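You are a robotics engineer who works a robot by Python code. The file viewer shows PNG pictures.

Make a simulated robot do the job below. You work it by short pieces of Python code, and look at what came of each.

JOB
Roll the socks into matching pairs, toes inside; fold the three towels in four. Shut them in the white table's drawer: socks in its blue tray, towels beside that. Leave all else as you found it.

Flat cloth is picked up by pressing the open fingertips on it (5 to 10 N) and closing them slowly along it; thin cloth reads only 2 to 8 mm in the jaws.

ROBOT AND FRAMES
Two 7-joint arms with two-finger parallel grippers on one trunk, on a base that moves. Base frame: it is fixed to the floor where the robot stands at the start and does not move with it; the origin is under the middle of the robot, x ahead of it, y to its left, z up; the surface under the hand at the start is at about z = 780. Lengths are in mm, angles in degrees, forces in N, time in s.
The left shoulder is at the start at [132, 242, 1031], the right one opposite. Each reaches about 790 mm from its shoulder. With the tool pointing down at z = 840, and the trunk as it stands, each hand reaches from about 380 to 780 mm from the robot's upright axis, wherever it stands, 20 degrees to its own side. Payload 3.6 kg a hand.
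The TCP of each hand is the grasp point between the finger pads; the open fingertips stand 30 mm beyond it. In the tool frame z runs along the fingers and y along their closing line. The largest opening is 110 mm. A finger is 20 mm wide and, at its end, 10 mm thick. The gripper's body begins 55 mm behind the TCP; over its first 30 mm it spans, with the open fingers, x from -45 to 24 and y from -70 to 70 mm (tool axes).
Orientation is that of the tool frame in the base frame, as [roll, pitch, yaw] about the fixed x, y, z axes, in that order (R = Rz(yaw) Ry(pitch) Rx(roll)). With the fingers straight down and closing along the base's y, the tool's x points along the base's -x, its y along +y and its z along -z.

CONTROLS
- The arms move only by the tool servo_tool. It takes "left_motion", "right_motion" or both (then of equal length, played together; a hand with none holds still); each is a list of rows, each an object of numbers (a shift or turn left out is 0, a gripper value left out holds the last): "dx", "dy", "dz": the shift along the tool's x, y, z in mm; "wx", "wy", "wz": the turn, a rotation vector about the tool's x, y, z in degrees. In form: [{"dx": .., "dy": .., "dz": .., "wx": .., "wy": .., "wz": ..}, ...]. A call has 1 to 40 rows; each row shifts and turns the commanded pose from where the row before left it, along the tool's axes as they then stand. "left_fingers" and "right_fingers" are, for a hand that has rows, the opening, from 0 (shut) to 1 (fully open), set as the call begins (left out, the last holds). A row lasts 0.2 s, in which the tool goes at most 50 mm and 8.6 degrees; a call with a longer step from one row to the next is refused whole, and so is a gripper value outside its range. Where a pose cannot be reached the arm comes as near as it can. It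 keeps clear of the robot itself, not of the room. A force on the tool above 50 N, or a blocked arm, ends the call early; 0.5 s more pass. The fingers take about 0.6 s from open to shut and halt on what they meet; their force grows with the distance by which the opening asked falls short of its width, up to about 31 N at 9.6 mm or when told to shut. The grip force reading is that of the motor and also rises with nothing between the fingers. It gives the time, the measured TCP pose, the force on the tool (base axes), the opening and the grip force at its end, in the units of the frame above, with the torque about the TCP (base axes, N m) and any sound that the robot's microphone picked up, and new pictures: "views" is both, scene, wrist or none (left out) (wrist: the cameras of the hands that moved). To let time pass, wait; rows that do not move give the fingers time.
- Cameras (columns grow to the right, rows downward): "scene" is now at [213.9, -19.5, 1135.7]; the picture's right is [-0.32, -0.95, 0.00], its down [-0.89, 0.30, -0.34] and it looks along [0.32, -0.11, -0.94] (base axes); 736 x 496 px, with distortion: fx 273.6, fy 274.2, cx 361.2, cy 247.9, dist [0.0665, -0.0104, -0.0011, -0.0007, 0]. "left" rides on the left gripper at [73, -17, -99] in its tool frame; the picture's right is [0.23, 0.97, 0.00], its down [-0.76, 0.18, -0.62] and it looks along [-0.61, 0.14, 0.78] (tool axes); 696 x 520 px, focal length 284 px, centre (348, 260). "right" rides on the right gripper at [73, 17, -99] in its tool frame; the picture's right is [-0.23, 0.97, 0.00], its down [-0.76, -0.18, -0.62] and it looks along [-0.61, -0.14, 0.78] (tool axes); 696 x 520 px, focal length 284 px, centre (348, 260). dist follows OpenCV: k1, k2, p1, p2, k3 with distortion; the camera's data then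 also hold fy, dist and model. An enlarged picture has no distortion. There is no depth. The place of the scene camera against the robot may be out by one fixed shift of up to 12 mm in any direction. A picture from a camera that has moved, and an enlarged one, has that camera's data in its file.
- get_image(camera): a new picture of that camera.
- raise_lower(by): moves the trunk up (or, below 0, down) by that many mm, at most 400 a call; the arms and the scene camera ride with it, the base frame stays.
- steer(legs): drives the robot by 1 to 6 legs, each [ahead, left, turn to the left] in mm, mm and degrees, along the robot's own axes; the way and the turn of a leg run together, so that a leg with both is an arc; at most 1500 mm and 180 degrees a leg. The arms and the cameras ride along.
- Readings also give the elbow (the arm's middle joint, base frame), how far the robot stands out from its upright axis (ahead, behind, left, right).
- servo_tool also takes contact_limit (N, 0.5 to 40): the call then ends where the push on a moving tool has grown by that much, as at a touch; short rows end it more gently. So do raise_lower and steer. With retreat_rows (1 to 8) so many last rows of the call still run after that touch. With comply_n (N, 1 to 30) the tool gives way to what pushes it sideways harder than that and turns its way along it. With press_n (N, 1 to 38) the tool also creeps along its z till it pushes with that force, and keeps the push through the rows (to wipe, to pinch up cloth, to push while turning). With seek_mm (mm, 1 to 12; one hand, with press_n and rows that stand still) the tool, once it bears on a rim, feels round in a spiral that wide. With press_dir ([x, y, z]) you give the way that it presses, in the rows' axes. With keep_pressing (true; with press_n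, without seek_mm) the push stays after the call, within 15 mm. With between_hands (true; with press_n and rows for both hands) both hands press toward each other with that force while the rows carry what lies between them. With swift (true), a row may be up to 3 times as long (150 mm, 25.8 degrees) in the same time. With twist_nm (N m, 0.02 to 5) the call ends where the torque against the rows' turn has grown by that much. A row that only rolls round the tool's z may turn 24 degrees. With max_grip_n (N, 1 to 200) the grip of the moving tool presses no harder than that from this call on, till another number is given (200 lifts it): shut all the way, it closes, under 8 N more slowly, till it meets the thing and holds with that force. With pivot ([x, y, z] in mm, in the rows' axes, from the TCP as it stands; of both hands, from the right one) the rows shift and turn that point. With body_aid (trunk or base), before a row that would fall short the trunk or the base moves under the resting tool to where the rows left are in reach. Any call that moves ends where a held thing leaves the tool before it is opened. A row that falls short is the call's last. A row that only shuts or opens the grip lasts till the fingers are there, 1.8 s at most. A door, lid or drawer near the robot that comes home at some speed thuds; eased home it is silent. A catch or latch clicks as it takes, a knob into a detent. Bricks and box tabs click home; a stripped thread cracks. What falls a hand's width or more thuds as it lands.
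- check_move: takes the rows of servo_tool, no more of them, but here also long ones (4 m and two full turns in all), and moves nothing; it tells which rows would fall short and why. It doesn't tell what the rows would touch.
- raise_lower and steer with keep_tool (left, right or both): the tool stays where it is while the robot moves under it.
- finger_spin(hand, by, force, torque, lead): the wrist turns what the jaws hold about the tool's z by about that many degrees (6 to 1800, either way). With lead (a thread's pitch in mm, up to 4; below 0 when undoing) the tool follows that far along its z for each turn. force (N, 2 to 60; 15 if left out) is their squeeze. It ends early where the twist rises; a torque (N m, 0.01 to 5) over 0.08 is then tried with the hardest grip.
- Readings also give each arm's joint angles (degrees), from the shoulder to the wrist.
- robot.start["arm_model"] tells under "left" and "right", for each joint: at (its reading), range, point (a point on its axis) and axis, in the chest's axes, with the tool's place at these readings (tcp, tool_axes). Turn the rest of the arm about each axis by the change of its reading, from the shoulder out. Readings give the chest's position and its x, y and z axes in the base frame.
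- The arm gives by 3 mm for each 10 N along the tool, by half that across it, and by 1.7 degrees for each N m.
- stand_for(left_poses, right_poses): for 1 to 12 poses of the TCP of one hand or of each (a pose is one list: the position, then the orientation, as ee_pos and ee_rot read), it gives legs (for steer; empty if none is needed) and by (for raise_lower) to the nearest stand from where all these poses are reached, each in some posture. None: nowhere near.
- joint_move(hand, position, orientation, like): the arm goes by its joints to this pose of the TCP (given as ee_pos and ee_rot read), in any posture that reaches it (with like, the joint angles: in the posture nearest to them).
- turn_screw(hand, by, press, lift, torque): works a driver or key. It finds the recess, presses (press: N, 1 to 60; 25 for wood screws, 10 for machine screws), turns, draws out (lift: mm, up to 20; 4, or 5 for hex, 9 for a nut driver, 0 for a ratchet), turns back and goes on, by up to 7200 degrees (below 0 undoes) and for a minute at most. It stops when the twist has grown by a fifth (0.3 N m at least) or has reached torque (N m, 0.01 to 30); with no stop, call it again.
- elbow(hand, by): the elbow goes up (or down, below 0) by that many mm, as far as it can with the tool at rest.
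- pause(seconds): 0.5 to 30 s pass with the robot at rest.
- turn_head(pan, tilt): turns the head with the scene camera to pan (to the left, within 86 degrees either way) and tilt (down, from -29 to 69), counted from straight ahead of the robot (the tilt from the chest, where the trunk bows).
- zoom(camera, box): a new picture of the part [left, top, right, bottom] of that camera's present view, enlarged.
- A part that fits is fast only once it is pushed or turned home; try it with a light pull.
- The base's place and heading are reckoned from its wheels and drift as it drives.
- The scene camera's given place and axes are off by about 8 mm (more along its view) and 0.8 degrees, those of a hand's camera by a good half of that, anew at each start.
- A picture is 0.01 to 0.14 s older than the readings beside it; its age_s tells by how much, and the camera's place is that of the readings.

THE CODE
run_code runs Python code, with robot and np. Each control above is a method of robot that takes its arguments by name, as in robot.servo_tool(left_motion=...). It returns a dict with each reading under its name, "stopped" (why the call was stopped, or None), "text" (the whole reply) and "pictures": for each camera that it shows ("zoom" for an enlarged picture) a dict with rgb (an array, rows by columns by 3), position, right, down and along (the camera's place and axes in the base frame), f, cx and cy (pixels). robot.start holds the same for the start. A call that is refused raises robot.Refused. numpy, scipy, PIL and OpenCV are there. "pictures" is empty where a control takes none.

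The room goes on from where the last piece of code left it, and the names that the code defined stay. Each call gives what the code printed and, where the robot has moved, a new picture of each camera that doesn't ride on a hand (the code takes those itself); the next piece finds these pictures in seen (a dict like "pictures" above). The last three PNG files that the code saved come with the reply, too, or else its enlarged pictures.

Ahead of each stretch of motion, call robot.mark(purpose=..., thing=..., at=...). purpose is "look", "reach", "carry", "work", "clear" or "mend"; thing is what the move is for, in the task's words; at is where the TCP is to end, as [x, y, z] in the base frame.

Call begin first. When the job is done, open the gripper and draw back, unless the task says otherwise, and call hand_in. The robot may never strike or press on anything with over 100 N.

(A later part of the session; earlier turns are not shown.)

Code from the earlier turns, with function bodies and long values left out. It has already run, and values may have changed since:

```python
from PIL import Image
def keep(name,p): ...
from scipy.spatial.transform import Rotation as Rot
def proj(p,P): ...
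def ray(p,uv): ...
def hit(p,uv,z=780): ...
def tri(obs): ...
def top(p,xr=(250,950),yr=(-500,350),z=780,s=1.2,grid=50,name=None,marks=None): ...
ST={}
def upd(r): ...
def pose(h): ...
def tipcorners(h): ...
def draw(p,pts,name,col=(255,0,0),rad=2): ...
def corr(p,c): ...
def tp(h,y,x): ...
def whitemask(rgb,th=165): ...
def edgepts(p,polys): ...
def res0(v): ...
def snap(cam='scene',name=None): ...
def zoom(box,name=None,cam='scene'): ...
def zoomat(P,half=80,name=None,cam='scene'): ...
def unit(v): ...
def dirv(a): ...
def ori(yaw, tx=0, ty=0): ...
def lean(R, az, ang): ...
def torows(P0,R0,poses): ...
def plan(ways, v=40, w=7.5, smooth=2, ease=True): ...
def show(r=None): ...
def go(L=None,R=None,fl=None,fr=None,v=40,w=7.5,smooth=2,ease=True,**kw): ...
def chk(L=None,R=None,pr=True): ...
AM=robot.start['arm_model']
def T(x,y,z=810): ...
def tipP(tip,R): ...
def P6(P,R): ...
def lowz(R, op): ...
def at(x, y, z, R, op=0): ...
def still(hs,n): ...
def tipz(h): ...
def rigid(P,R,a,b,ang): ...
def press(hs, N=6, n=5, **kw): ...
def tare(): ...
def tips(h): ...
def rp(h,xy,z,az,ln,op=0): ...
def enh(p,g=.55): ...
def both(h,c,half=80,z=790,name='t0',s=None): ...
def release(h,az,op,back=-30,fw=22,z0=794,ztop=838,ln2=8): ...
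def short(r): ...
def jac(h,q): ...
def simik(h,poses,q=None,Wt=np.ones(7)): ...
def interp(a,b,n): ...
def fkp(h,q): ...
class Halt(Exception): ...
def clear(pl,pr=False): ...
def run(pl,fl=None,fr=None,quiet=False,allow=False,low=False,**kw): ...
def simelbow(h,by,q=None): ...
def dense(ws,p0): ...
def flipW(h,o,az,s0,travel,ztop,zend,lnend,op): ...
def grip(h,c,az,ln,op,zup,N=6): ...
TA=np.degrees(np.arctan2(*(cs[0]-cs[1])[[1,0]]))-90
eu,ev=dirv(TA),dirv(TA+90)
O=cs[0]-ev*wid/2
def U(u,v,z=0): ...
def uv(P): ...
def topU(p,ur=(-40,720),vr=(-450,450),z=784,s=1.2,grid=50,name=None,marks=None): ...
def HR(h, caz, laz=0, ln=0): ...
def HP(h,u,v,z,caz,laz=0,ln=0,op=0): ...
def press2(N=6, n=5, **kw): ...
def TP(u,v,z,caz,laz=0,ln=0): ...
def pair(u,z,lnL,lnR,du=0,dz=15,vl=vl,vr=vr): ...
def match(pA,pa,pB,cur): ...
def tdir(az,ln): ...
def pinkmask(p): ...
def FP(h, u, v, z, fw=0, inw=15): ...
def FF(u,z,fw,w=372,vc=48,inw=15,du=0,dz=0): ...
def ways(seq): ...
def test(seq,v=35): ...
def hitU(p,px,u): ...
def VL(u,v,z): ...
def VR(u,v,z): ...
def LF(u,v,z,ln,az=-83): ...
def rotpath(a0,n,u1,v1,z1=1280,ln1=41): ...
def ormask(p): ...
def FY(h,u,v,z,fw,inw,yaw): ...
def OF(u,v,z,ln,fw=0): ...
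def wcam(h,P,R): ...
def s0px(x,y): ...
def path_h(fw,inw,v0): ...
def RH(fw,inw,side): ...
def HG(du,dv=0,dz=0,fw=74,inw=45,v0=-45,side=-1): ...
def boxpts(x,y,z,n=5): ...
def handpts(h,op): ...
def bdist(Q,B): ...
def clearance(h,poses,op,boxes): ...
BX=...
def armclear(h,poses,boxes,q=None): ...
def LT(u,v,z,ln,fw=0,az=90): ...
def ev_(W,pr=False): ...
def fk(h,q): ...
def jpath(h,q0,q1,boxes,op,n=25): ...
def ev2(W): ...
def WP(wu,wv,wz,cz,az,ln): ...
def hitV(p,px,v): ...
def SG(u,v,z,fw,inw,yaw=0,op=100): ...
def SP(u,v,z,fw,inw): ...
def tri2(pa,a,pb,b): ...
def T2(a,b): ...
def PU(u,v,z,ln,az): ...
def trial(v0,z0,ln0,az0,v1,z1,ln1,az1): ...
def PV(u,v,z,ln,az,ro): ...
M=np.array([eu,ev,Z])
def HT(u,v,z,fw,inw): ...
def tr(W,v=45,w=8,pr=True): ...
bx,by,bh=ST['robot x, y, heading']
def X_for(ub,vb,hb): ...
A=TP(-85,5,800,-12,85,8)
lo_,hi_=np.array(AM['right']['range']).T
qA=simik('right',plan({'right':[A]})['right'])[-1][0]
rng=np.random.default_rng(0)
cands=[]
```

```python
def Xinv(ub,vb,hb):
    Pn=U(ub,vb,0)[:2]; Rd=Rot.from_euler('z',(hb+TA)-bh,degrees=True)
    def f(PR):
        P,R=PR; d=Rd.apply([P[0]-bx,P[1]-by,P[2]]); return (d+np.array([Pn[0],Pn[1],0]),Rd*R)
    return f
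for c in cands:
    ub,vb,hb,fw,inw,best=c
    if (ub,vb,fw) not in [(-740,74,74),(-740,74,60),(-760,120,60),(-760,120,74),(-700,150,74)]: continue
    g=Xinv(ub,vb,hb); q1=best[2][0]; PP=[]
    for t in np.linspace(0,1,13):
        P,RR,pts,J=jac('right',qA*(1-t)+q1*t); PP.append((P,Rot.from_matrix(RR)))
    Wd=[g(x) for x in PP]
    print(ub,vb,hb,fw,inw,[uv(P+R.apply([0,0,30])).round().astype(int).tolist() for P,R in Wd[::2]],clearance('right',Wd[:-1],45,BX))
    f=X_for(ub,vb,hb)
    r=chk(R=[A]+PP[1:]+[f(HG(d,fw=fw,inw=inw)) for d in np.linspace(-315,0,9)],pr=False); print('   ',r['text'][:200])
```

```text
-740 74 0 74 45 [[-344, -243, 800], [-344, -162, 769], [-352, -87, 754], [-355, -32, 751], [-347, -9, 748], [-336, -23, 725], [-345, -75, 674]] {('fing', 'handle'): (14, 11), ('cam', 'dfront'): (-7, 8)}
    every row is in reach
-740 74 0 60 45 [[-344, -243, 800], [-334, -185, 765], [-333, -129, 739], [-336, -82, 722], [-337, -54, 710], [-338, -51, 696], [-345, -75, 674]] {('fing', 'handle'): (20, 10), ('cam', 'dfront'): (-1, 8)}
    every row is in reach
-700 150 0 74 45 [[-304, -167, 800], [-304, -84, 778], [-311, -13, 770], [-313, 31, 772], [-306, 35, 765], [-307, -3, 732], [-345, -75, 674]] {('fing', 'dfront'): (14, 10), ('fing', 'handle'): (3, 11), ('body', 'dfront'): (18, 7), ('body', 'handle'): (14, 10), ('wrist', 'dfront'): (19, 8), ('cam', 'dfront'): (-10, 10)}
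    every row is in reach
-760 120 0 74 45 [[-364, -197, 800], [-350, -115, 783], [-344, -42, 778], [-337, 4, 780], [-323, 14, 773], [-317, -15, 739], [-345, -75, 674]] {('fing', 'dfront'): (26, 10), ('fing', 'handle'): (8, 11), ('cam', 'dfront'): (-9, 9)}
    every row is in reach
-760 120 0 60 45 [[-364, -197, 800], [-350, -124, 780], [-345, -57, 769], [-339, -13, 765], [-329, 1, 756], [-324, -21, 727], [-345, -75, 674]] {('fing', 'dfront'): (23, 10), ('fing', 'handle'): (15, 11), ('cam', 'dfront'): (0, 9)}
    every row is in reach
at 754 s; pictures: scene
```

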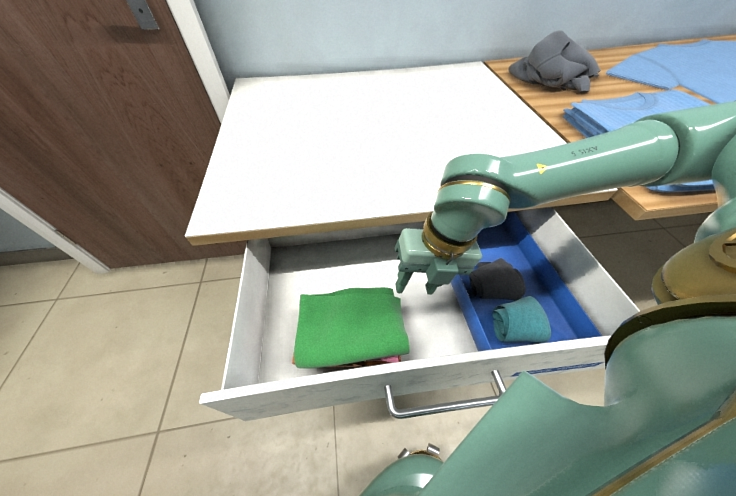

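```python
pl_=snap('left','l')
ub,vb,hb=-755,74,0; f=X_for(ub,vb,hb); g=Xinv(ub,vb,hb)
def wayto(f,fw=66):
    return [HT(-375,-185,765,24,18),HT(-378,-125,722,46,34),HT(-362,-88,682,fw-2,44),HG(-335,dv=-22,dz=6,fw=fw)]
A=TP(-85,5,800,-12,85,8)
print(uv(g(A)[0]).round(), (M@g(A)[1].as_matrix()).round(2))
W=wayto(f)
pl=plan({'right':[A]+[f(x) for x in W+[HG(-315,fw=66),HG(-150,fw=68),HG(0,fw=72)]]},v=40,w=7.5)
o=simik('right',pl['right']); print(len(o),[(np.round(x[0]).astype(int).tolist(),round(x[2])) for x in o[::3]+o[-1:]])
print(chk(R=pl['right'],pr=False)['text'][:300])
Wd=[g(x) for x in pl['right']]; print(clearance('right',Wd[3:18],45,{k:BX[k] for k in ('dfront','handle')}), clearance('right',[HG(0,fw=k) for k in (60,66,72)],12,{'top':BX['top']}), clearance('right',[HG(0,fw=72)],45,{'top':BX['top']}))
```

```text
[-362. -246.  830.] [[ 0.73 -0.68  0.08]
 [-0.68 -0.72  0.11]
 [-0.02 -0.14 -0.99]]
27 [([60, 82, -60, 143, -134, 89, 71], 0), ([66, 87, -53, 140, -122, 92, 76], 0), ([62, 92, -58, 144, -122, 70, 104], 8), ([66, 93, -76, 144, -131, 47, 131], 30), ([119, 98, -147, 144, -148, 17, 135], 23), ([58, 72, -106, 129, 91, 37, -138], 0), ([63, 56, -103, 114, 99, 33, -137], 0), ([70, 47, -98, 94, 87, 22, -110], 0), ([83, 30, -111, 62, 59, 32, -70], 0), ([83, 15, -123, 32, 48, 45, -51], 0)]
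right hand would fall short: row 6, 7, 8, 9, 10, 11 (row 6: joint 4 at its end (1 is at the shoulder); short by 4.0 mm and 2.0 degrees; another posture of the arm reaches the last pose; with body_aid the robot looks for a place from which the rows are in reach)
{('fing', 'dfront'): (8, 14), ('fing', 'handle'): (9, 14)} {('body', 'top'): (3, 0)} {('body', 'top'): (12, 0)}
at 754 s; pictures: scene, l.png
```

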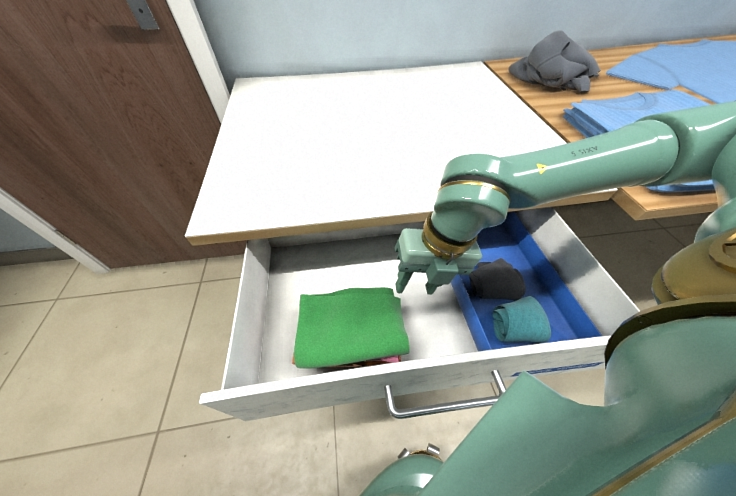

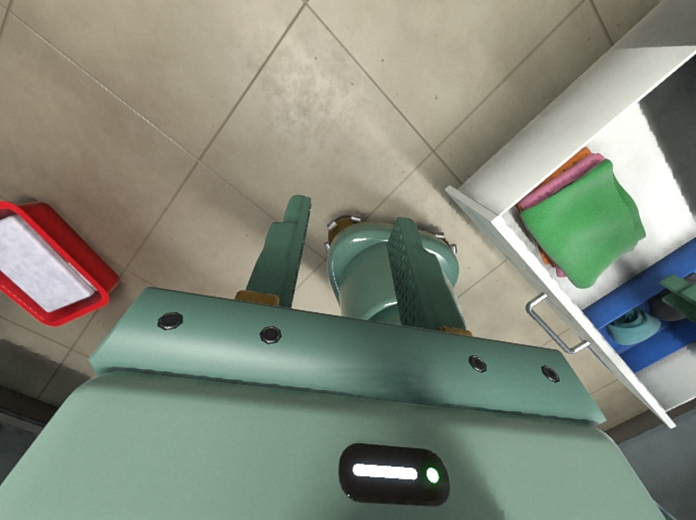

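```python
for px,zz in [((118,281),0),((108,300),200),((108,300),250),((52,325),200),((45,203),0),((330,240),60),((455,250),60)]: print(px,zz,uv(hit(pl_,px,zz)).round())
topU(pl_,ur=(-1700,100),vr=(-400,1300),z=0,s=.42,grid=200,name='t1')
pr=snap('right'); topU(pr,ur=(-2200,100),vr=(-1200,1300),z=0,s=.3,grid=200,name='t2')
```

```text
(118, 281) 0 [-1437.   819.     0.]
(108, 300) 200 [-1334.   766.   200.]
(108, 300) 250 [-1277.   755.   250.]
(52, 325) 200 [-1579.   868.   200.]
(45, 203) 0 [-1287.  1159.     0.]
(330, 240) 60 [-658.  296.   60.]
(455, 250) 60 [-346. -108.   60.]
at 754 s; pictures: t1.png, t2.png
```

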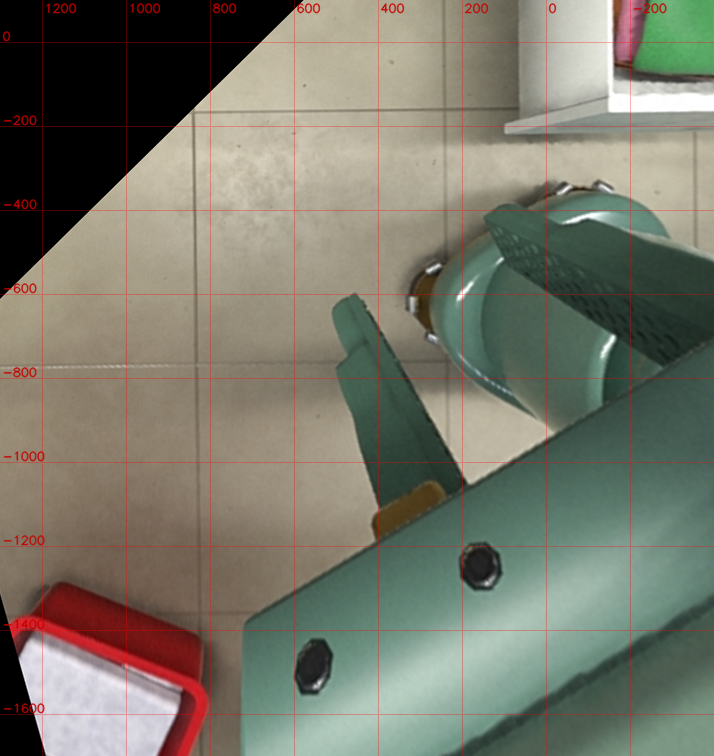

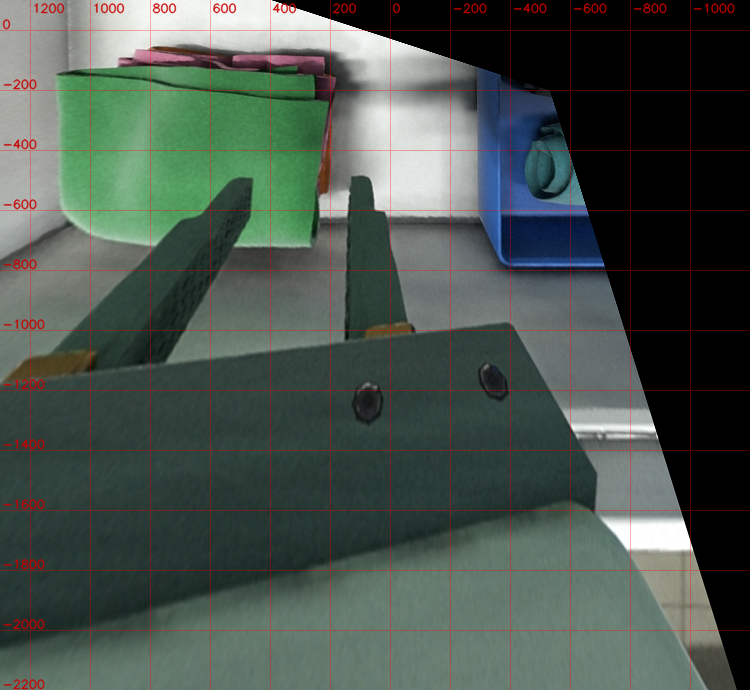

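```python
ub,vb,hb=-765,60,0; f=X_for(ub,vb,hb); g=Xinv(ub,vb,hb)
FW=72
pre=HG(-340,dv=-25,dz=7,fw=FW); seqW=[HG(d,fw=FW) for d in np.linspace(-315,0,9)]
sols=[]
for s in range(30):
    q0=np.clip(np.array([-15,40,-12,126,-105,25,45])+rng.normal(0,15,7),lo_,hi_)
    o=simik('right',[f(pre)]*6+[f(x) for x in seqW],q0)
    if max(x[2] for x in o[5:])>2: continue
    q1=o[5][0]
    for b7 in (0,15,30,45):
        PP=[]
        for t in np.linspace(0,1,15):
            q=qA*(1-t)+q1*t; q[6]+=b7*np.sin(np.pi*t)
            P,RR,pts,J=jac('right',q); PP.append((P,Rot.from_matrix(RR)))
        Wd=[g(x) for x in PP]
        c=clearance('right',Wd[:-1],45,{k:BX[k] for k in ('dfront','handle')}); cm=min([v[0] for v in c.values()]+[30])
        T_=np.array([uv(P+R.apply([0,0,30])) for P,R in Wd]); Ln=np.linalg.norm(np.diff(T_,axis=0),axis=1).sum()
        ang=sum(np.degrees((Wd[i][1].inv()*Wd[i+1][1]).magnitude()) for i in range(14))
        sols.append((Ln+ang*2+max(0,22-cm)*15,cm,Ln,ang,b7,q1,PP,T_,o[-1][0]))
sols.sort(key=lambda x:x[0])
for s in sols[:4]:
    print(np.round(s[:5]),s[5].round(),s[8].round(),s[7][::2].round().astype(int).tolist())
    print('  ',chk(R=[A]+s[6][1:]+[f(x) for x in seqW],pr=False)['text'][:200])
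```

```text
[728.   3. 264.  90.  30.] [   7.   50.  -40.  118. -104.   -4.   57.] [ 67.   5. -26.  20. -71.  48. -20.] [[-369, -257, 800], [-350, -210, 769], [-338, -162, 744], [-330, -117, 725], [-325, -82, 711], [-322, -59, 699], [-320, -51, 686], [-324, -58, 669]]
   every row is in reach
[746.   2. 265.  90.  30.] [   7.   50.  -41.  118. -101.   -5.   54.] [ 67.   5. -24.  20. -73.  48. -20.] [[-369, -257, 800], [-351, -209, 769], [-340, -161, 744], [-333, -116, 725], [-328, -80, 712], [-323, -57, 701], [-321, -50, 687], [-324, -58, 669]]
   every row is in reach
[746.   2. 266.  90.  30.] [   8.   51.  -42.  118. -100.   -5.   54.] [ 67.   5. -25.  20. -73.  48. -20.] [[-369, -257, 800], [-351, -209, 769], [-341, -160, 744], [-334, -115, 726], [-329, -80, 712], [-324, -57, 701], [-321, -50, 688], [-324, -58, 669]]
   every row is in reach
[748.   2. 266.  91.  30.] [  8.  51. -43. 118. -97.  -6.  52.] [ 67.   5. -26.  20. -70.  48. -20.] [[-369, -257, 800], [-352, -209, 769], [-342, -160, 744], [-335, -115, 726], [-330, -79, 713], [-325, -57, 702], [-322, -49, 688], [-324, -58, 669]]
   every row is in reach
at 754 s; pictures: scene
```

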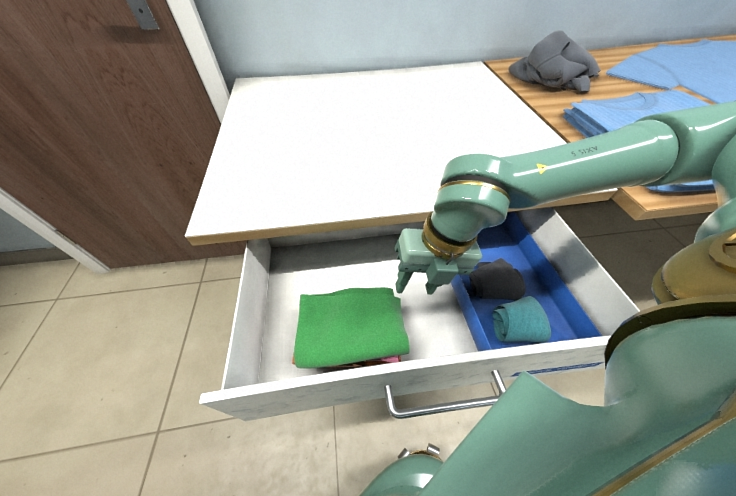

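```python
def search(f,g,qA,pre,seqW,n=20,lead=()):
    sols=[]
    for s in range(n):
        q0=np.clip(np.array([-10,40,-20,126,-105,15,45])+rng.normal(0,15,7),lo_,hi_)
        o=simik('right',[f(pre)]*6+[f(x) for x in seqW],q0)
        if max(x[2] for x in o[5:])>2: continue
        q1=o[5][0]
        for b7 in (0,15,30):
            PP=[]
            for t in np.linspace(0,1,15):
                q=qA*(1-t)+q1*t; q[6]+=b7*np.sin(np.pi*t)
                P,RR,pts,J=jac('right',q); PP.append((P,Rot.from_matrix(RR)))
            Wd=[g(x) for x in PP]
            c=clearance('right',Wd,45,{k:BX[k] for k in ('dfront','handle')}); cm=min([v[0] for v in c.values()]+[30])
            T_=np.array([uv(P+R.apply([0,0,30])) for P,R in Wd]); Ln=np.linalg.norm(np.diff(T_,axis=0),axis=1).sum()
            ang=sum(np.degrees((Wd[i][1].inv()*Wd[i+1][1]).magnitude()) for i in range(14))
            sols.append((Ln+ang*2+max(0,25-cm)*15,cm,Ln,ang,b7,q1,PP,T_,o[-1][0]))
    sols.sort(key=lambda x:x[0])
    for s in sols[:2]:
        print(np.round(s[:5]),s[5].round(),s[8].round(),s[7][::2].round().astype(int).tolist())
        print('  ',chk(R=list(lead)+s[6][1:]+[f(x) for x in seqW],pr=False)['text'][:200])
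    return sols
ub,vb,hb=-757,60,0; f=X_for(ub,vb,hb); g=Xinv(ub,vb,hb)
pre=HG(-368,dv=-55,dz=14,fw=FW)
sols=search(f,g,qA,pre,seqW,lead=[A])
```

```text
[414.  25. 233.  90.  30.] [ 14.  65. -58. 123. -96. -24.  64.] [ 63.   8. -31.  31. -68.  43. -13.] [[-361, -257, 800], [-347, -215, 766], [-339, -172, 739], [-337, -133, 719], [-336, -103, 705], [-338, -85, 695], [-342, -80, 686], [-352, -88, 676]]
   every row is in reach
[474.  21. 235.  89.  30.] [   6.   62.  -48.  123. -104.  -18.   67.] [ 62.   7. -25.  31. -76.  45. -12.] [[-361, -257, 800], [-345, -216, 766], [-335, -174, 738], [-332, -135, 718], [-332, -105, 703], [-335, -86, 693], [-340, -80, 685], [-352, -88, 676]]
   every row is in reach
at 754 s; pictures: scene
```

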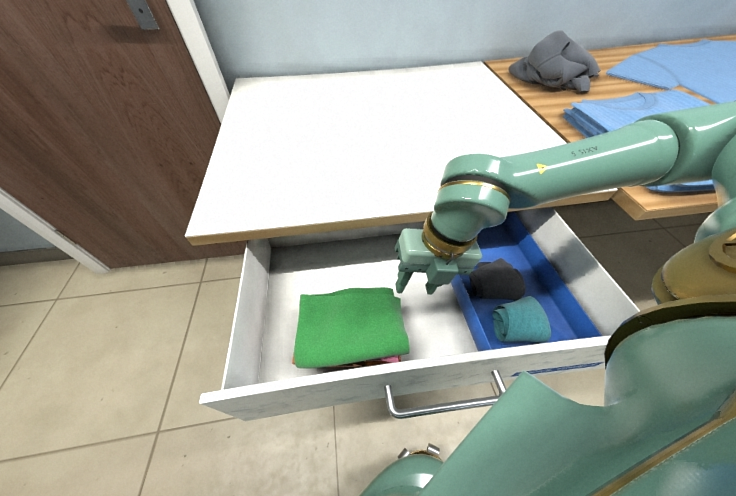

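```python
pl=plan({'right':[TP(-100,18,760,-6,86,9),A]},v=20,w=6)
r=chk(R=pl['right'],pr=False); print(r['text'][:200]); assert 'every row' in r['text']
robot.mark(purpose='clear',thing='green towel',at=[float(x) for x in A[0]])
run(pl,low=True)
z1=zoom([490,135,680,295],'z1','left')
p=snap('right','r')
z2=zoom([150,30,420,232],None,'right')
a=(255*(z2['rgb']/255.)**0.7).astype(np.uint8); Image.fromarray(a).save('z2.png')
```

```text
every row is in reach
  R [241.8 -65.3 830.9] err [-1.5  0.3  1.2] 0.4 F [0.1, -0.7, 1.1] open 45.1 g 0.0 q [68, 85, -52, 139, -124, 100, 64] elb 1014.0
at 755 s; pictures: scene, z1.png, r.png, z2.png
```

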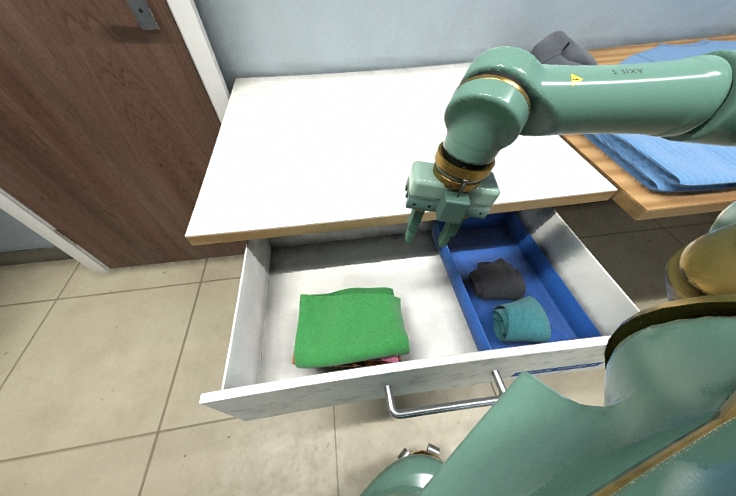

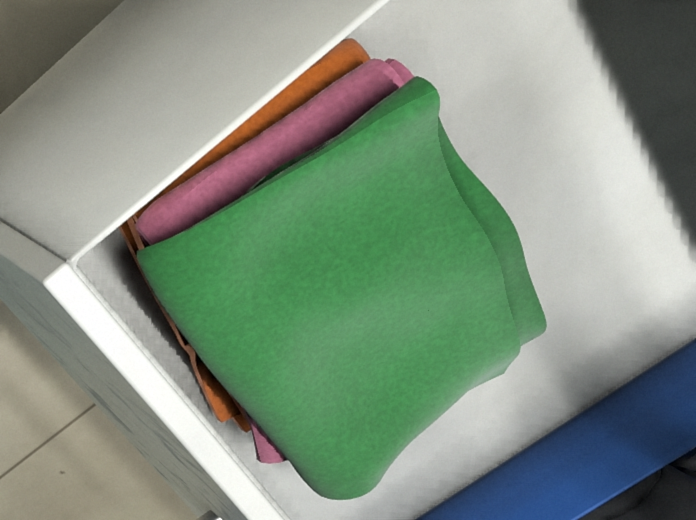

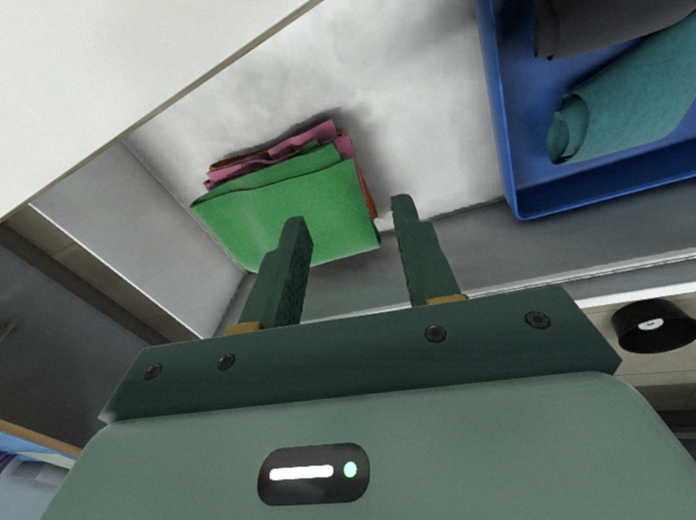

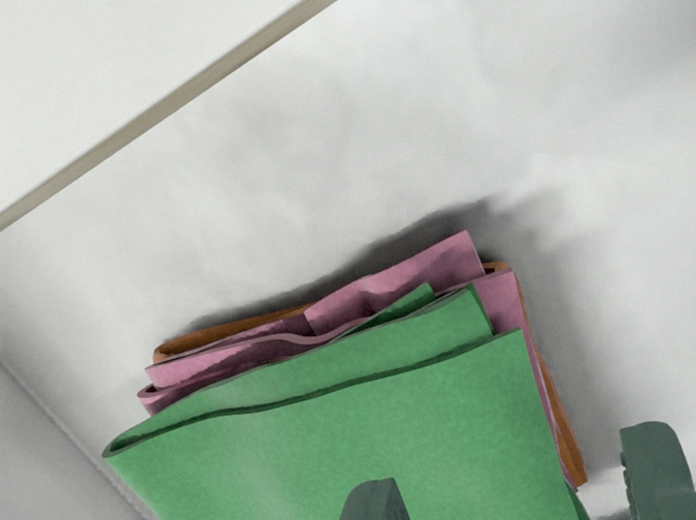

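```python
import cv2
zs=zoom([285,275,425,378],None); zl=zoom([505,150,660,295],None,'left'); zr=zoom([180,110,400,280],None,'right')
def rect(p,z,du=0,dv=0,s=2.5,ur=(-235,-65),vr=(25,255)):
    us=np.arange(ur[1],ur[0],-1/s); vs=np.arange(vr[1],vr[0],-1/s); VV,UU=np.meshgrid(vs,us)
    P=O+ (UU+du)[...,None]*eu+(VV+dv)[...,None]*ev+np.array([0,0,z])
    d=P-np.asarray(p['position']); zz=d@np.asarray(p['along'])
    x=p['cx']+p['f']*(d@np.asarray(p['right']))/zz; y=p['cy']+p['f']*(d@np.asarray(p['down']))/zz
    gimg=p['rgb'][...,1].astype(np.float32)
    im=cv2.remap(gimg,x.astype(np.float32),y.astype(np.float32),cv2.INTER_LINEAR)
    im=cv2.GaussianBlur(im,(0,0),1.8)-cv2.GaussianBlur(im,(0,0),7)
    return np.clip(im,-4,4)
def ncc(a,b,k=22):
    G=lambda x:cv2.GaussianBlur(x,(0,0),k)
    return G(a*b)/np.sqrt(G(a*a)*G(b*b)+1e-6)
best=None; zsx=np.arange(625,690,1.5)
A_=[rect(zs,z) for z in zsx]
for du in range(-14,15,2):
    C=np.array([ncc(a,rect(zl,z,du,0)) for a,z in zip(A_,zsx)]); sc=C.max(0)[60:-60,60:-60].mean()
    if best is None or sc>best[0]: best=(sc,du,C)
print(best[:2]); C=best[2]; Hh=zsx[C.argmax(0)]
print(np.round(Hh[25::37,25::37]).astype(int)); print(np.round(C.max(0)[25::37,25::37],1))
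```

```text
(np.float32(0.4618082), -4)
[[643 664 662 656 648 637 638 640 660 658 658 658 652 646 640]
 [642 664 667 666 648 648 644 674 664 658 660 660 654 642 640]
 [642 685 686 668 648 652 654 655 656 655 654 654 654 643 636]
 [640 642 664 646 646 652 655 655 655 654 652 654 652 637 636]
 [638 656 646 646 646 655 656 656 654 650 650 652 652 640 636]
 [638 656 646 646 652 655 655 652 650 649 649 652 654 640 640]
 [638 649 648 648 652 654 655 652 650 649 649 652 654 640 642]
 [638 649 649 650 652 655 655 652 650 650 650 654 658 660 644]
 [637 649 650 650 654 655 655 655 655 654 655 656 658 625 652]
 [676 676 625 625 625 625 655 655 634 632 626 626 625 625 650]
 [676 625 649 626 625 625 625 654 640 632 628 628 625 679 679]]
[[0.3 0.5 0.8 0.7 0.6 0.7 0.8 0.7 0.8 0.9 0.9 0.9 0.7 0.5 0.3]
 [0.4 0.4 0.6 0.6 0.5 0.5 0.5 0.5 0.7 0.8 0.8 0.7 0.5 0.3 0.4]
 [0.4 0.2 0.4 0.4 0.4 0.3 0.3 0.5 0.5 0.5 0.6 0.6 0.2 0.2 0.3]
 [0.5 0.2 0.1 0.4 0.4 0.2 0.5 0.6 0.5 0.4 0.5 0.6 0.4 0.2 0.5]
 [0.5 0.2 0.3 0.5 0.3 0.2 0.5 0.5 0.3 0.5 0.6 0.6 0.4 0.1 0.4]
 [0.5 0.2 0.4 0.5 0.3 0.4 0.5 0.2 0.4 0.6 0.6 0.5 0.5 0.2 0.4]
 [0.5 0.2 0.5 0.5 0.4 0.5 0.5 0.3 0.5 0.7 0.6 0.4 0.4 0.2 0.4]
 [0.5 0.5 0.5 0.5 0.5 0.6 0.6 0.4 0.4 0.4 0.5 0.3 0.3 0.2 0.3]
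 [0.5 0.5 0.6 0.6 0.6 0.7 0.7 0.5 0.5 0.5 0.6 0.6 0.5 0.2 0.3]
 [0.2 0.1 0.5 0.7 0.6 0.6 0.6 0.6 0.6 0.7 0.7 0.7 0.6 0.4 0.3]
 [0.2 0.1 0.5 0.6 0.6 0.5 0.5 0.4 0.5 0.6 0.5 0.6 0.5 0.3 0.2]]
at 755 s; pictures: 1440_zoom.png, 1441_zoom.png, 1442_zoom.png
```

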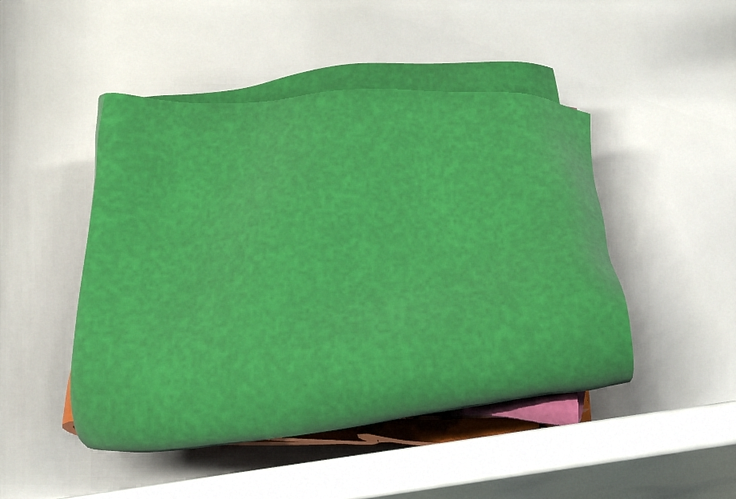

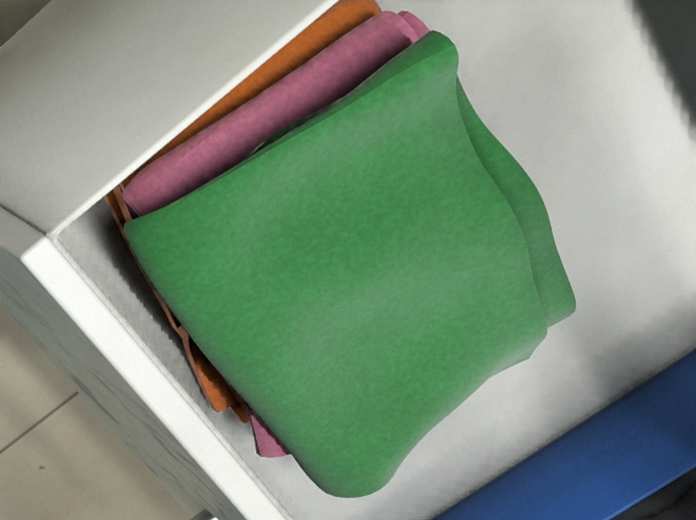

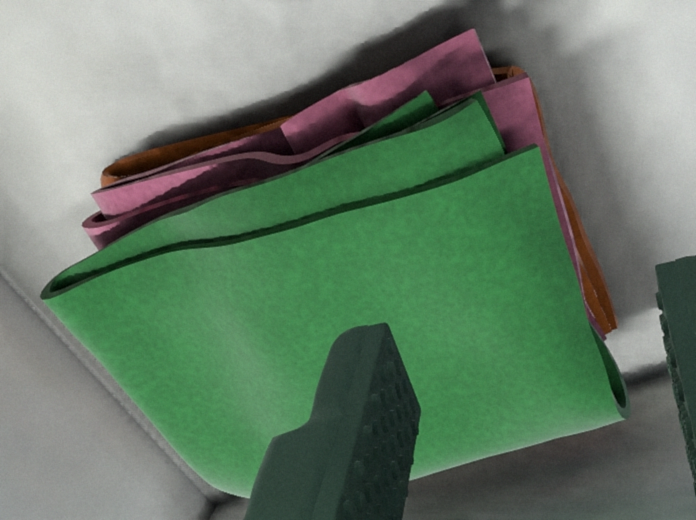

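```python
bx,by,bh=ST['robot x, y, heading']
d=U(-757,60,0)[:2]-np.array([bx,by]); th=TA-bh
dl=Rot.from_euler('z',-bh-th/2,degrees=True).apply([*d,0])[:2]/np.sinc(np.radians(th/2)/np.pi)
print(dl,th)
robot.mark(purpose='reach',thing="white table's drawer",at=[float(x) for x in HG(-315,fw=FW)[0]])
r=upd(robot.steer(legs=[[float(dl[0]),float(dl[1]),float(th)]])); print(r['stopped'],ST['robot x, y, heading'],uv([*ST['robot x, y, heading'][:2],0])); show()
print([l for l in r['text'].split('\n') if not l.startswith(('left_','right_'))])
```

```text
[-169.32044902   32.29829838] -30.910831964602117
None [-416.3, 96.7, -9.7] [-762.52353837   54.31137169    0.        ]
L [61.8, 303.9, 975.6] [-179.7, -11.9, -9.8] F [-2.2, 0.9, -4.7] open 45.0 g 0.1 q [122, 69, -77, 132, -123, 126, 20]
R [-76.6, -279.7, 830.8] [-172.0, 0.9, -52.0] F [-0.3, -0.6, 1.4] open 45.1 g 0.1 q [68, 85, -52, 139, -124, 101, 64]
['t: 757.3', 'trunk travel left (down, up): [-152.0, 611.0]', 'robot x, y, heading: [-416.3, 96.7, -9.7]', 'stands out: [510.0, 320.0, 590.0, 620.0]', 'chest position: [-304.3, 80.1, 1038.5]', 'chest axes: [[0.9377, -0.1563, -0.3104], [0.1645, 0.9864, 0.0003], [0.3061, -0.0514, 0.9506]]', 'head pan, tilt: [-37.9, 51.9]', 'stops so far: 1']
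at 757 s; pictures: scene
```

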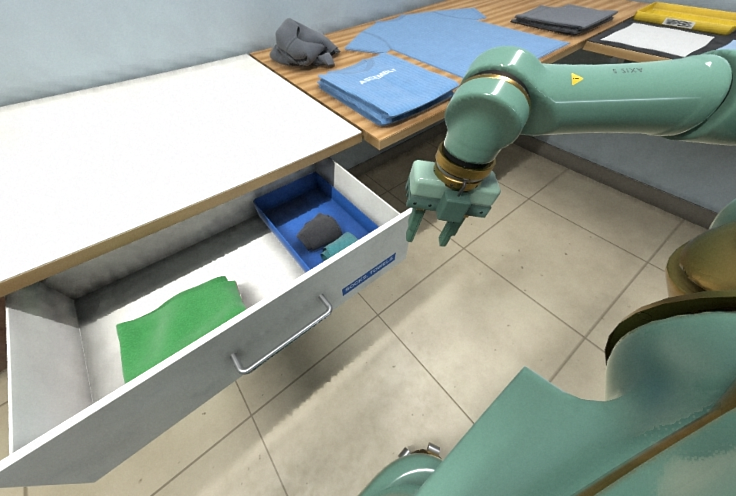

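```python
p=snap('scene')
zh2=zoom([205,275,365,383],'z1')
topU(p,ur=(-380,60),vr=(-450,420),z=782,s=.85,grid=50,name='t1')
topU(zh2,ur=(-380,-230),vr=(-130,130),z=663,s=2.8,grid=20,name='t2')
```

```text
at 757 s; pictures: z1.png, t1.png, t2.png
```

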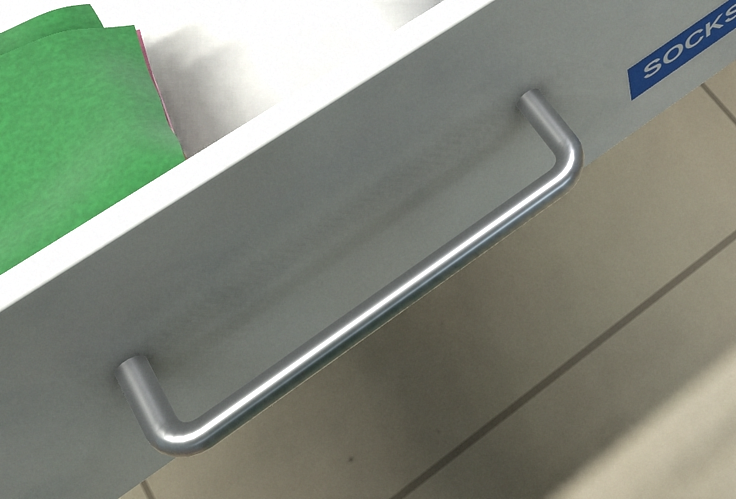

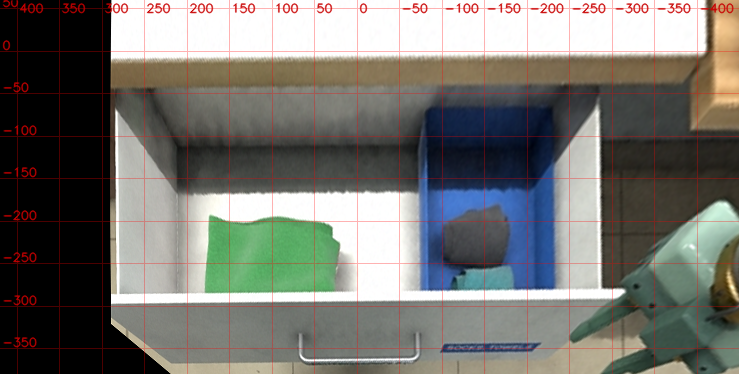

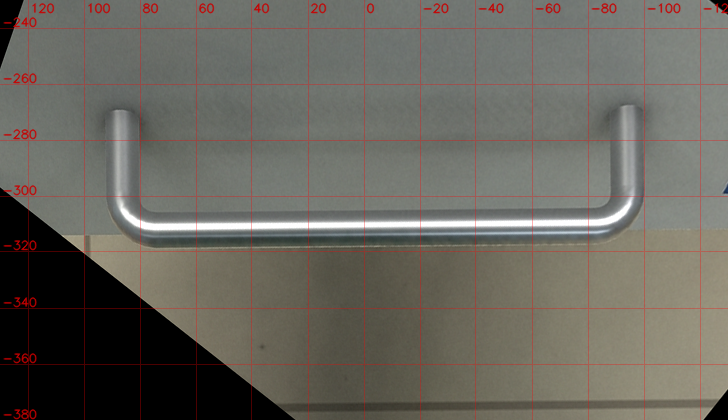

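```python
I=lambda x:x
qA=np.array(ST['right_joint angles'],float)
sols=search(I,I,qA,pre,seqW,n=16)
PPs=sols[0][6]
# take out the model's small offset at the start
P0,R0=pose('right'); dP=P0-PPs[0][0]
Wh=[(P+dP*(1-i/14),R) for i,(P,R) in enumerate(PPs)][1:]
print(dP.round(1)); pl=plan({'right':Wh},v=26,w=6.5)
print(len(pl['right']),clearance('right',pl['right'],45,BX),armclear('right',pl['right'],BX))
print(chk(R=pl['right']+seqW,pr=False)['text'][:200])
```

```text
[416.  26. 235.  90.  30.] [ 14.  64. -57. 122. -96. -23.  64.] [ 63.   8. -32.  29. -67.  43. -14.] [[-365, -259, 802], [-349, -217, 768], [-342, -174, 741], [-338, -135, 721], [-338, -104, 707], [-339, -85, 697], [-342, -80, 687], [-352, -88, 676]]
   every row is in reach
[430.  24. 236.  90.  30.] [   7.   62.  -49.  122. -102.  -18.   66.] [ 63.   7. -27.  29. -74.  45. -13.] [[-365, -259, 802], [-348, -218, 768], [-339, -175, 741], [-335, -136, 720], [-334, -105, 706], [-336, -86, 695], [-341, -80, 686], [-352, -88, 676]]
   every row is in reach
[ 0.6 -0.1 -0.9]
15 {('fing', 'dfront'): (27, 6), ('fing', 'handle'): (26, 11), ('cam', 'dfront'): (26, 6)} ({}, 0, [-1, 58, -38, 122, -119, -11, 76])
every row is in reach
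at 757 s; pictures: scene
```

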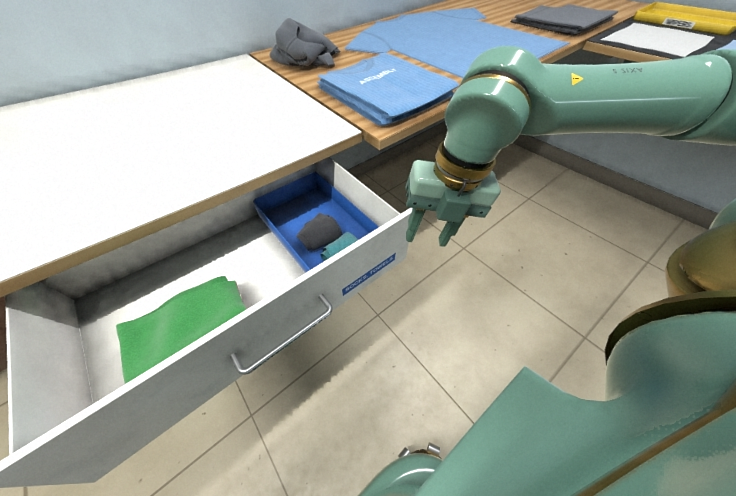

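```python
robot.mark(purpose='reach',thing="drawer handle",at=[float(x) for x in HG(-315,fw=FW)[0]])
run(pl,None,45,low=True)
p=snap('right','r'); z=zoom([205,265,385,387],'z1'); print(uv(tipcorners('right')).round())
print(chk(R=seqW,pr=False)['text'][:200])
```

```text
R [ -56.5 -127.7  683.2] err [0.6 0.2 0.4] 0.3 F [-0.1, 0.0, -0.1] open 45.1 g 0.1 q [-2, 58, -38, 123, -118, -11, 75] elb 853.1
[[-351.  -95.  653.]
 [-365.  -81.  657.]
 [-354.  -95.  643.]
 [-368.  -81.  648.]
 [-337.  -95.  696.]
 [-351.  -81.  700.]
 [-334.  -95.  705.]
 [-348.  -80.  710.]]
every row is in reach
at 761 s; pictures: scene, r.png, z1.png
```

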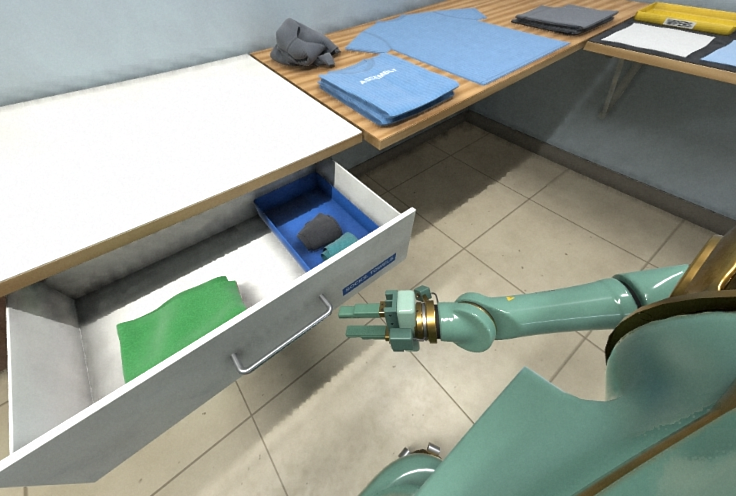

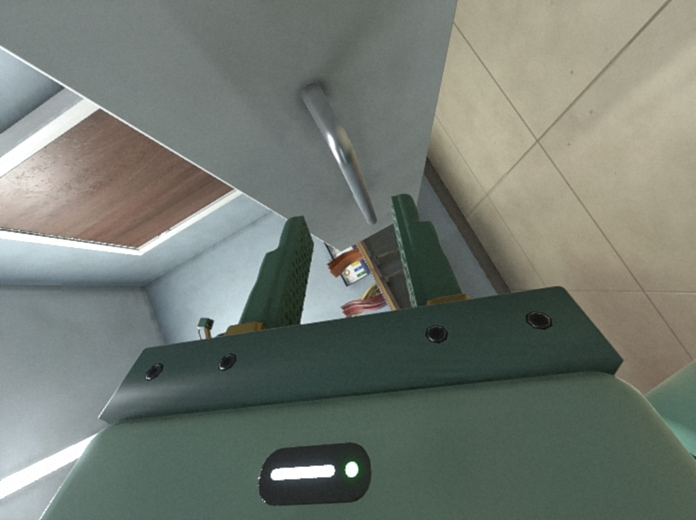

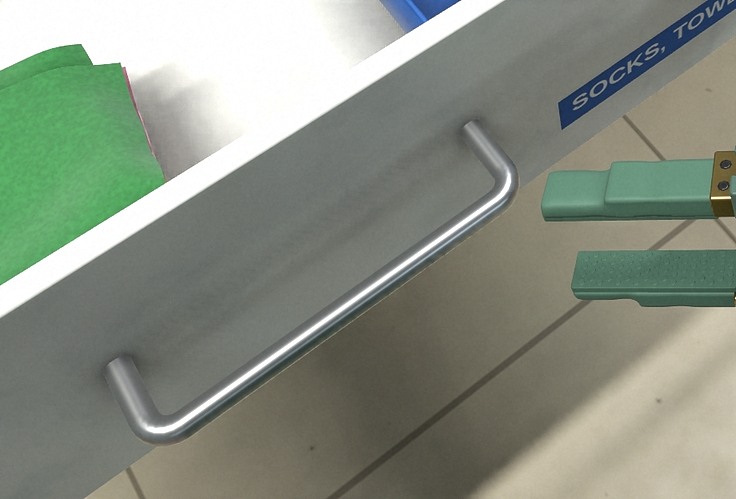

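```python
for a,b in [((470,125),(312,91)),((508,186),(338,145)),((160,430),(373,220))]:
    X,e=tri([(z,a),(p,b)]); print(uv(X).round(1),e)
Gp=HG(-318,dz=-3,fw=FW); print(uv(Gp[0]), uv(Gp[0]+Gp[1].apply([0,0,30])), clearance('right',[Gp],45,{k:BX[k] for k in ('dfront',)}),clearance('right',[Gp],12,{k:BX[k] for k in ('dfront',)}))
print(clearance('right',[HG(3,dz=-3,fw=FW)],12,{'top':BX['top']}),clearance('right',[HG(3,dz=-3,fw=76)],12,{'top':BX['top']}))
print(chk(R=[Gp]+[HG(d,dz=-3,fw=k) for d,k in zip(np.linspace(-300,12,9),np.linspace(72,76,9))],pr=False)['text'][:300])
```

```text
[-272.3  -92.8  663.2] [array([0. , 6.2]), array([-4.7, -3.5])]
[-308.9  -90.6  664.2] [array([0.3, 1.9]), array([-1.4, -1. ])]
[-309.7   83.6  659.1] [array([2. , 6.3]), array([-1.8, -1.5])]
[-321.74248066  -54.19238816  665.84060416] [-301.5675253   -32.97918472  659.28536379] {('fing', 'dfront'): (6, 0)} {('fing', 'dfront'): (11, 0)}
{('body', 'top'): (14, 0)} {('body', 'top'): (17, 0)}
right hand would fall short: row 10 (row 10: the arm is stretched; short by 6.0 mm and 0.0 degrees; the last pose is in reach with the trunk moved by -50.0 mm; with body_aid the robot looks for a place from which the rows are in reach)
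at 761 s; pictures: scene
```

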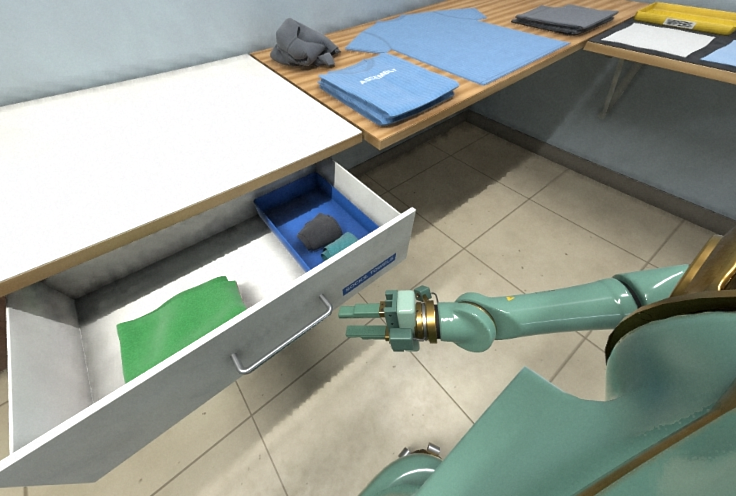

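```python
for fw,inw in [(72,45),(72,38),(72,32),(70,34)]:
    Gp=HG(-318,dz=-3,fw=fw,inw=inw); sq=[HG(d,dz=-3,fw=fw,inw=inw) for d in np.linspace(-300,16,10)]
    pl=plan({'right':[Gp]},v=12,w=4)
    print(fw,inw,chk(R=pl['right']+sq,pr=False)['text'][:150], clearance('right',[HG(3,dz=-3,fw=fw,inw=inw)],12,{'top':BX['top']}),clearance('right',[Gp],32,{'dfront':BX['dfront']}), armclear('right',pl['right']+sq,{k:BX[k] for k in('top','wood')}))
```

```text
72 45 right hand would fall short: row 18 (row 18: the arm is stretched; short by 7.0 mm and 0.0 degrees; the last pose is in reach with the trunk moved by  {('body', 'top'): (14, 0)} {('fing', 'dfront'): (8, 0)} ({}, 4, [78, 6, -107, 13, -133, -47, 167])
72 38 every row is in reach {('body', 'top'): (14, 0)} {('fing', 'dfront'): (7, 0)} ({}, 0, [62, 5, -26, 31, -74, 34, -9])
72 32 every row is in reach {('body', 'top'): (15, 0)} {('fing', 'dfront'): (7, 0)} ({}, 0, [57, 5, -25, 41, -84, 24, 7])
70 34 every row is in reach {('body', 'top'): (13, 0)} {('fing', 'dfront'): (7, 0)} ({}, 0, [59, 5, -25, 39, -88, 27, 9])
at 761 s; pictures: scene
```

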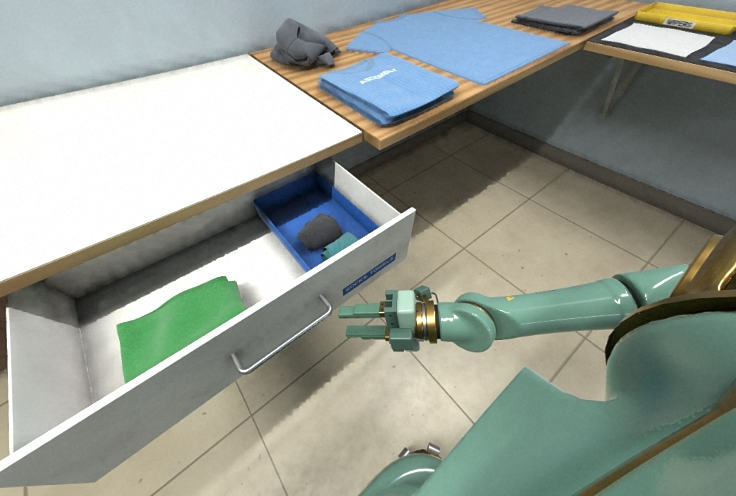

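```python
HK=dict(fw=74,inw=36)
Wg=[HG(-350,dv=-28,dz=2,fw=73,inw=41),HG(-318,dz=-3,**HK)]
pl=plan({'right':Wg},v=12,w=4); sq=[HG(d,dz=-3,**HK) for d in np.linspace(-300,16,10)]
r=chk(R=pl['right']+sq,pr=False); print(r['text'][:150],clearance('right',pl['right'],40,BX)); assert 'every row' in r['text']
run(pl,None,40,low=True,contact_limit=8)
p=snap('right','r'); z=zoom([205,265,385,387],'z1'); print(uv(tipcorners('right')).round())
```

```text
every row is in reach {('fing', 'dfront'): (7, 7), ('fing', 'handle'): (8, 7)}
  R [  0.7 -79.9 665.2] err [ 0.7  0.  -0.7] 0.3 F [0.1, -0.2, -0.3] open 40.2 g 0.2 q [-5, 24, -23, 117, -133, 13, 57] elb 755.9
[[-299.  -43.  638.]
 [-310.  -27.  641.]
 [-302.  -43.  628.]
 [-313.  -27.  631.]
 [-288.  -43.  676.]
 [-299.  -27.  680.]
 [-285.  -43.  686.]
 [-297.  -27.  689.]]
at 764 s; pictures: scene, r.png, z1.png
```

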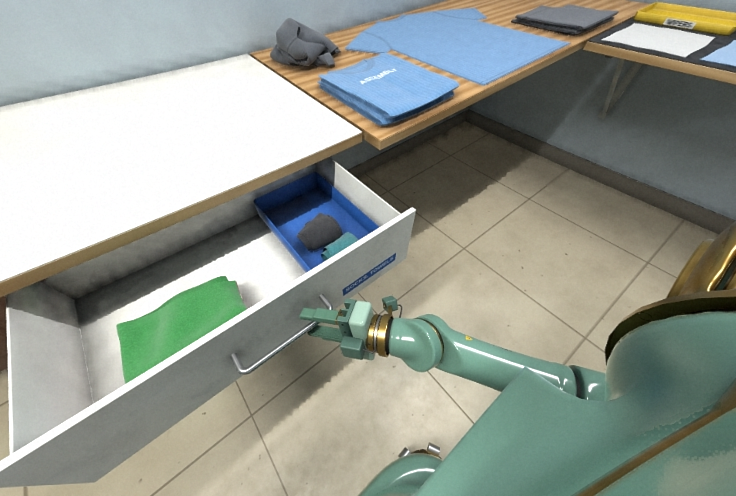

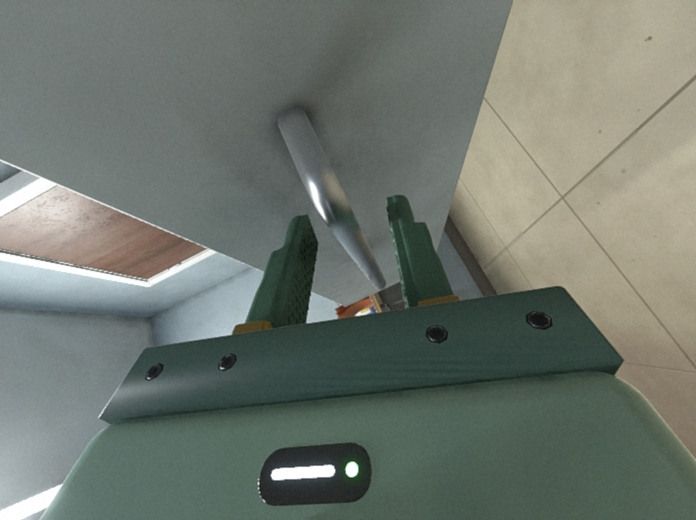

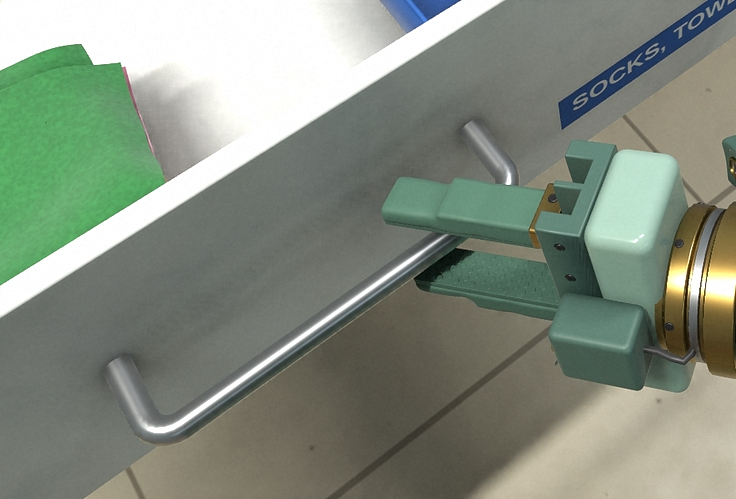

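```python
r=upd(robot.servo_tool(right_motion=[{}],right_fingers=0,max_grip_n=22)); show()
if ST['right_opening']>16:
    r=upd(robot.servo_tool(right_motion=[{}]*4,right_fingers=0,max_grip_n=22)); show()
print(r['stopped'], ST['right_wrist_torque'])
```

```text
L [62.0, 305.0, 975.3] [-179.7, -11.9, -9.8] F [-2.0, 0.8, -4.9] open 45.0 g 0.0 q [122, 69, -77, 132, -123, 126, 20]
R [0.2, -80.0, 664.4] [-103.4, 9.1, -64.2] F [-1.2, 1.2, 0.1] open 11.8 g 18.6 q [-5, 24, -22, 117, -134, 14, 56]
None [-0.35, 0.06, 0.0]
at 766 s; pictures: scene
```

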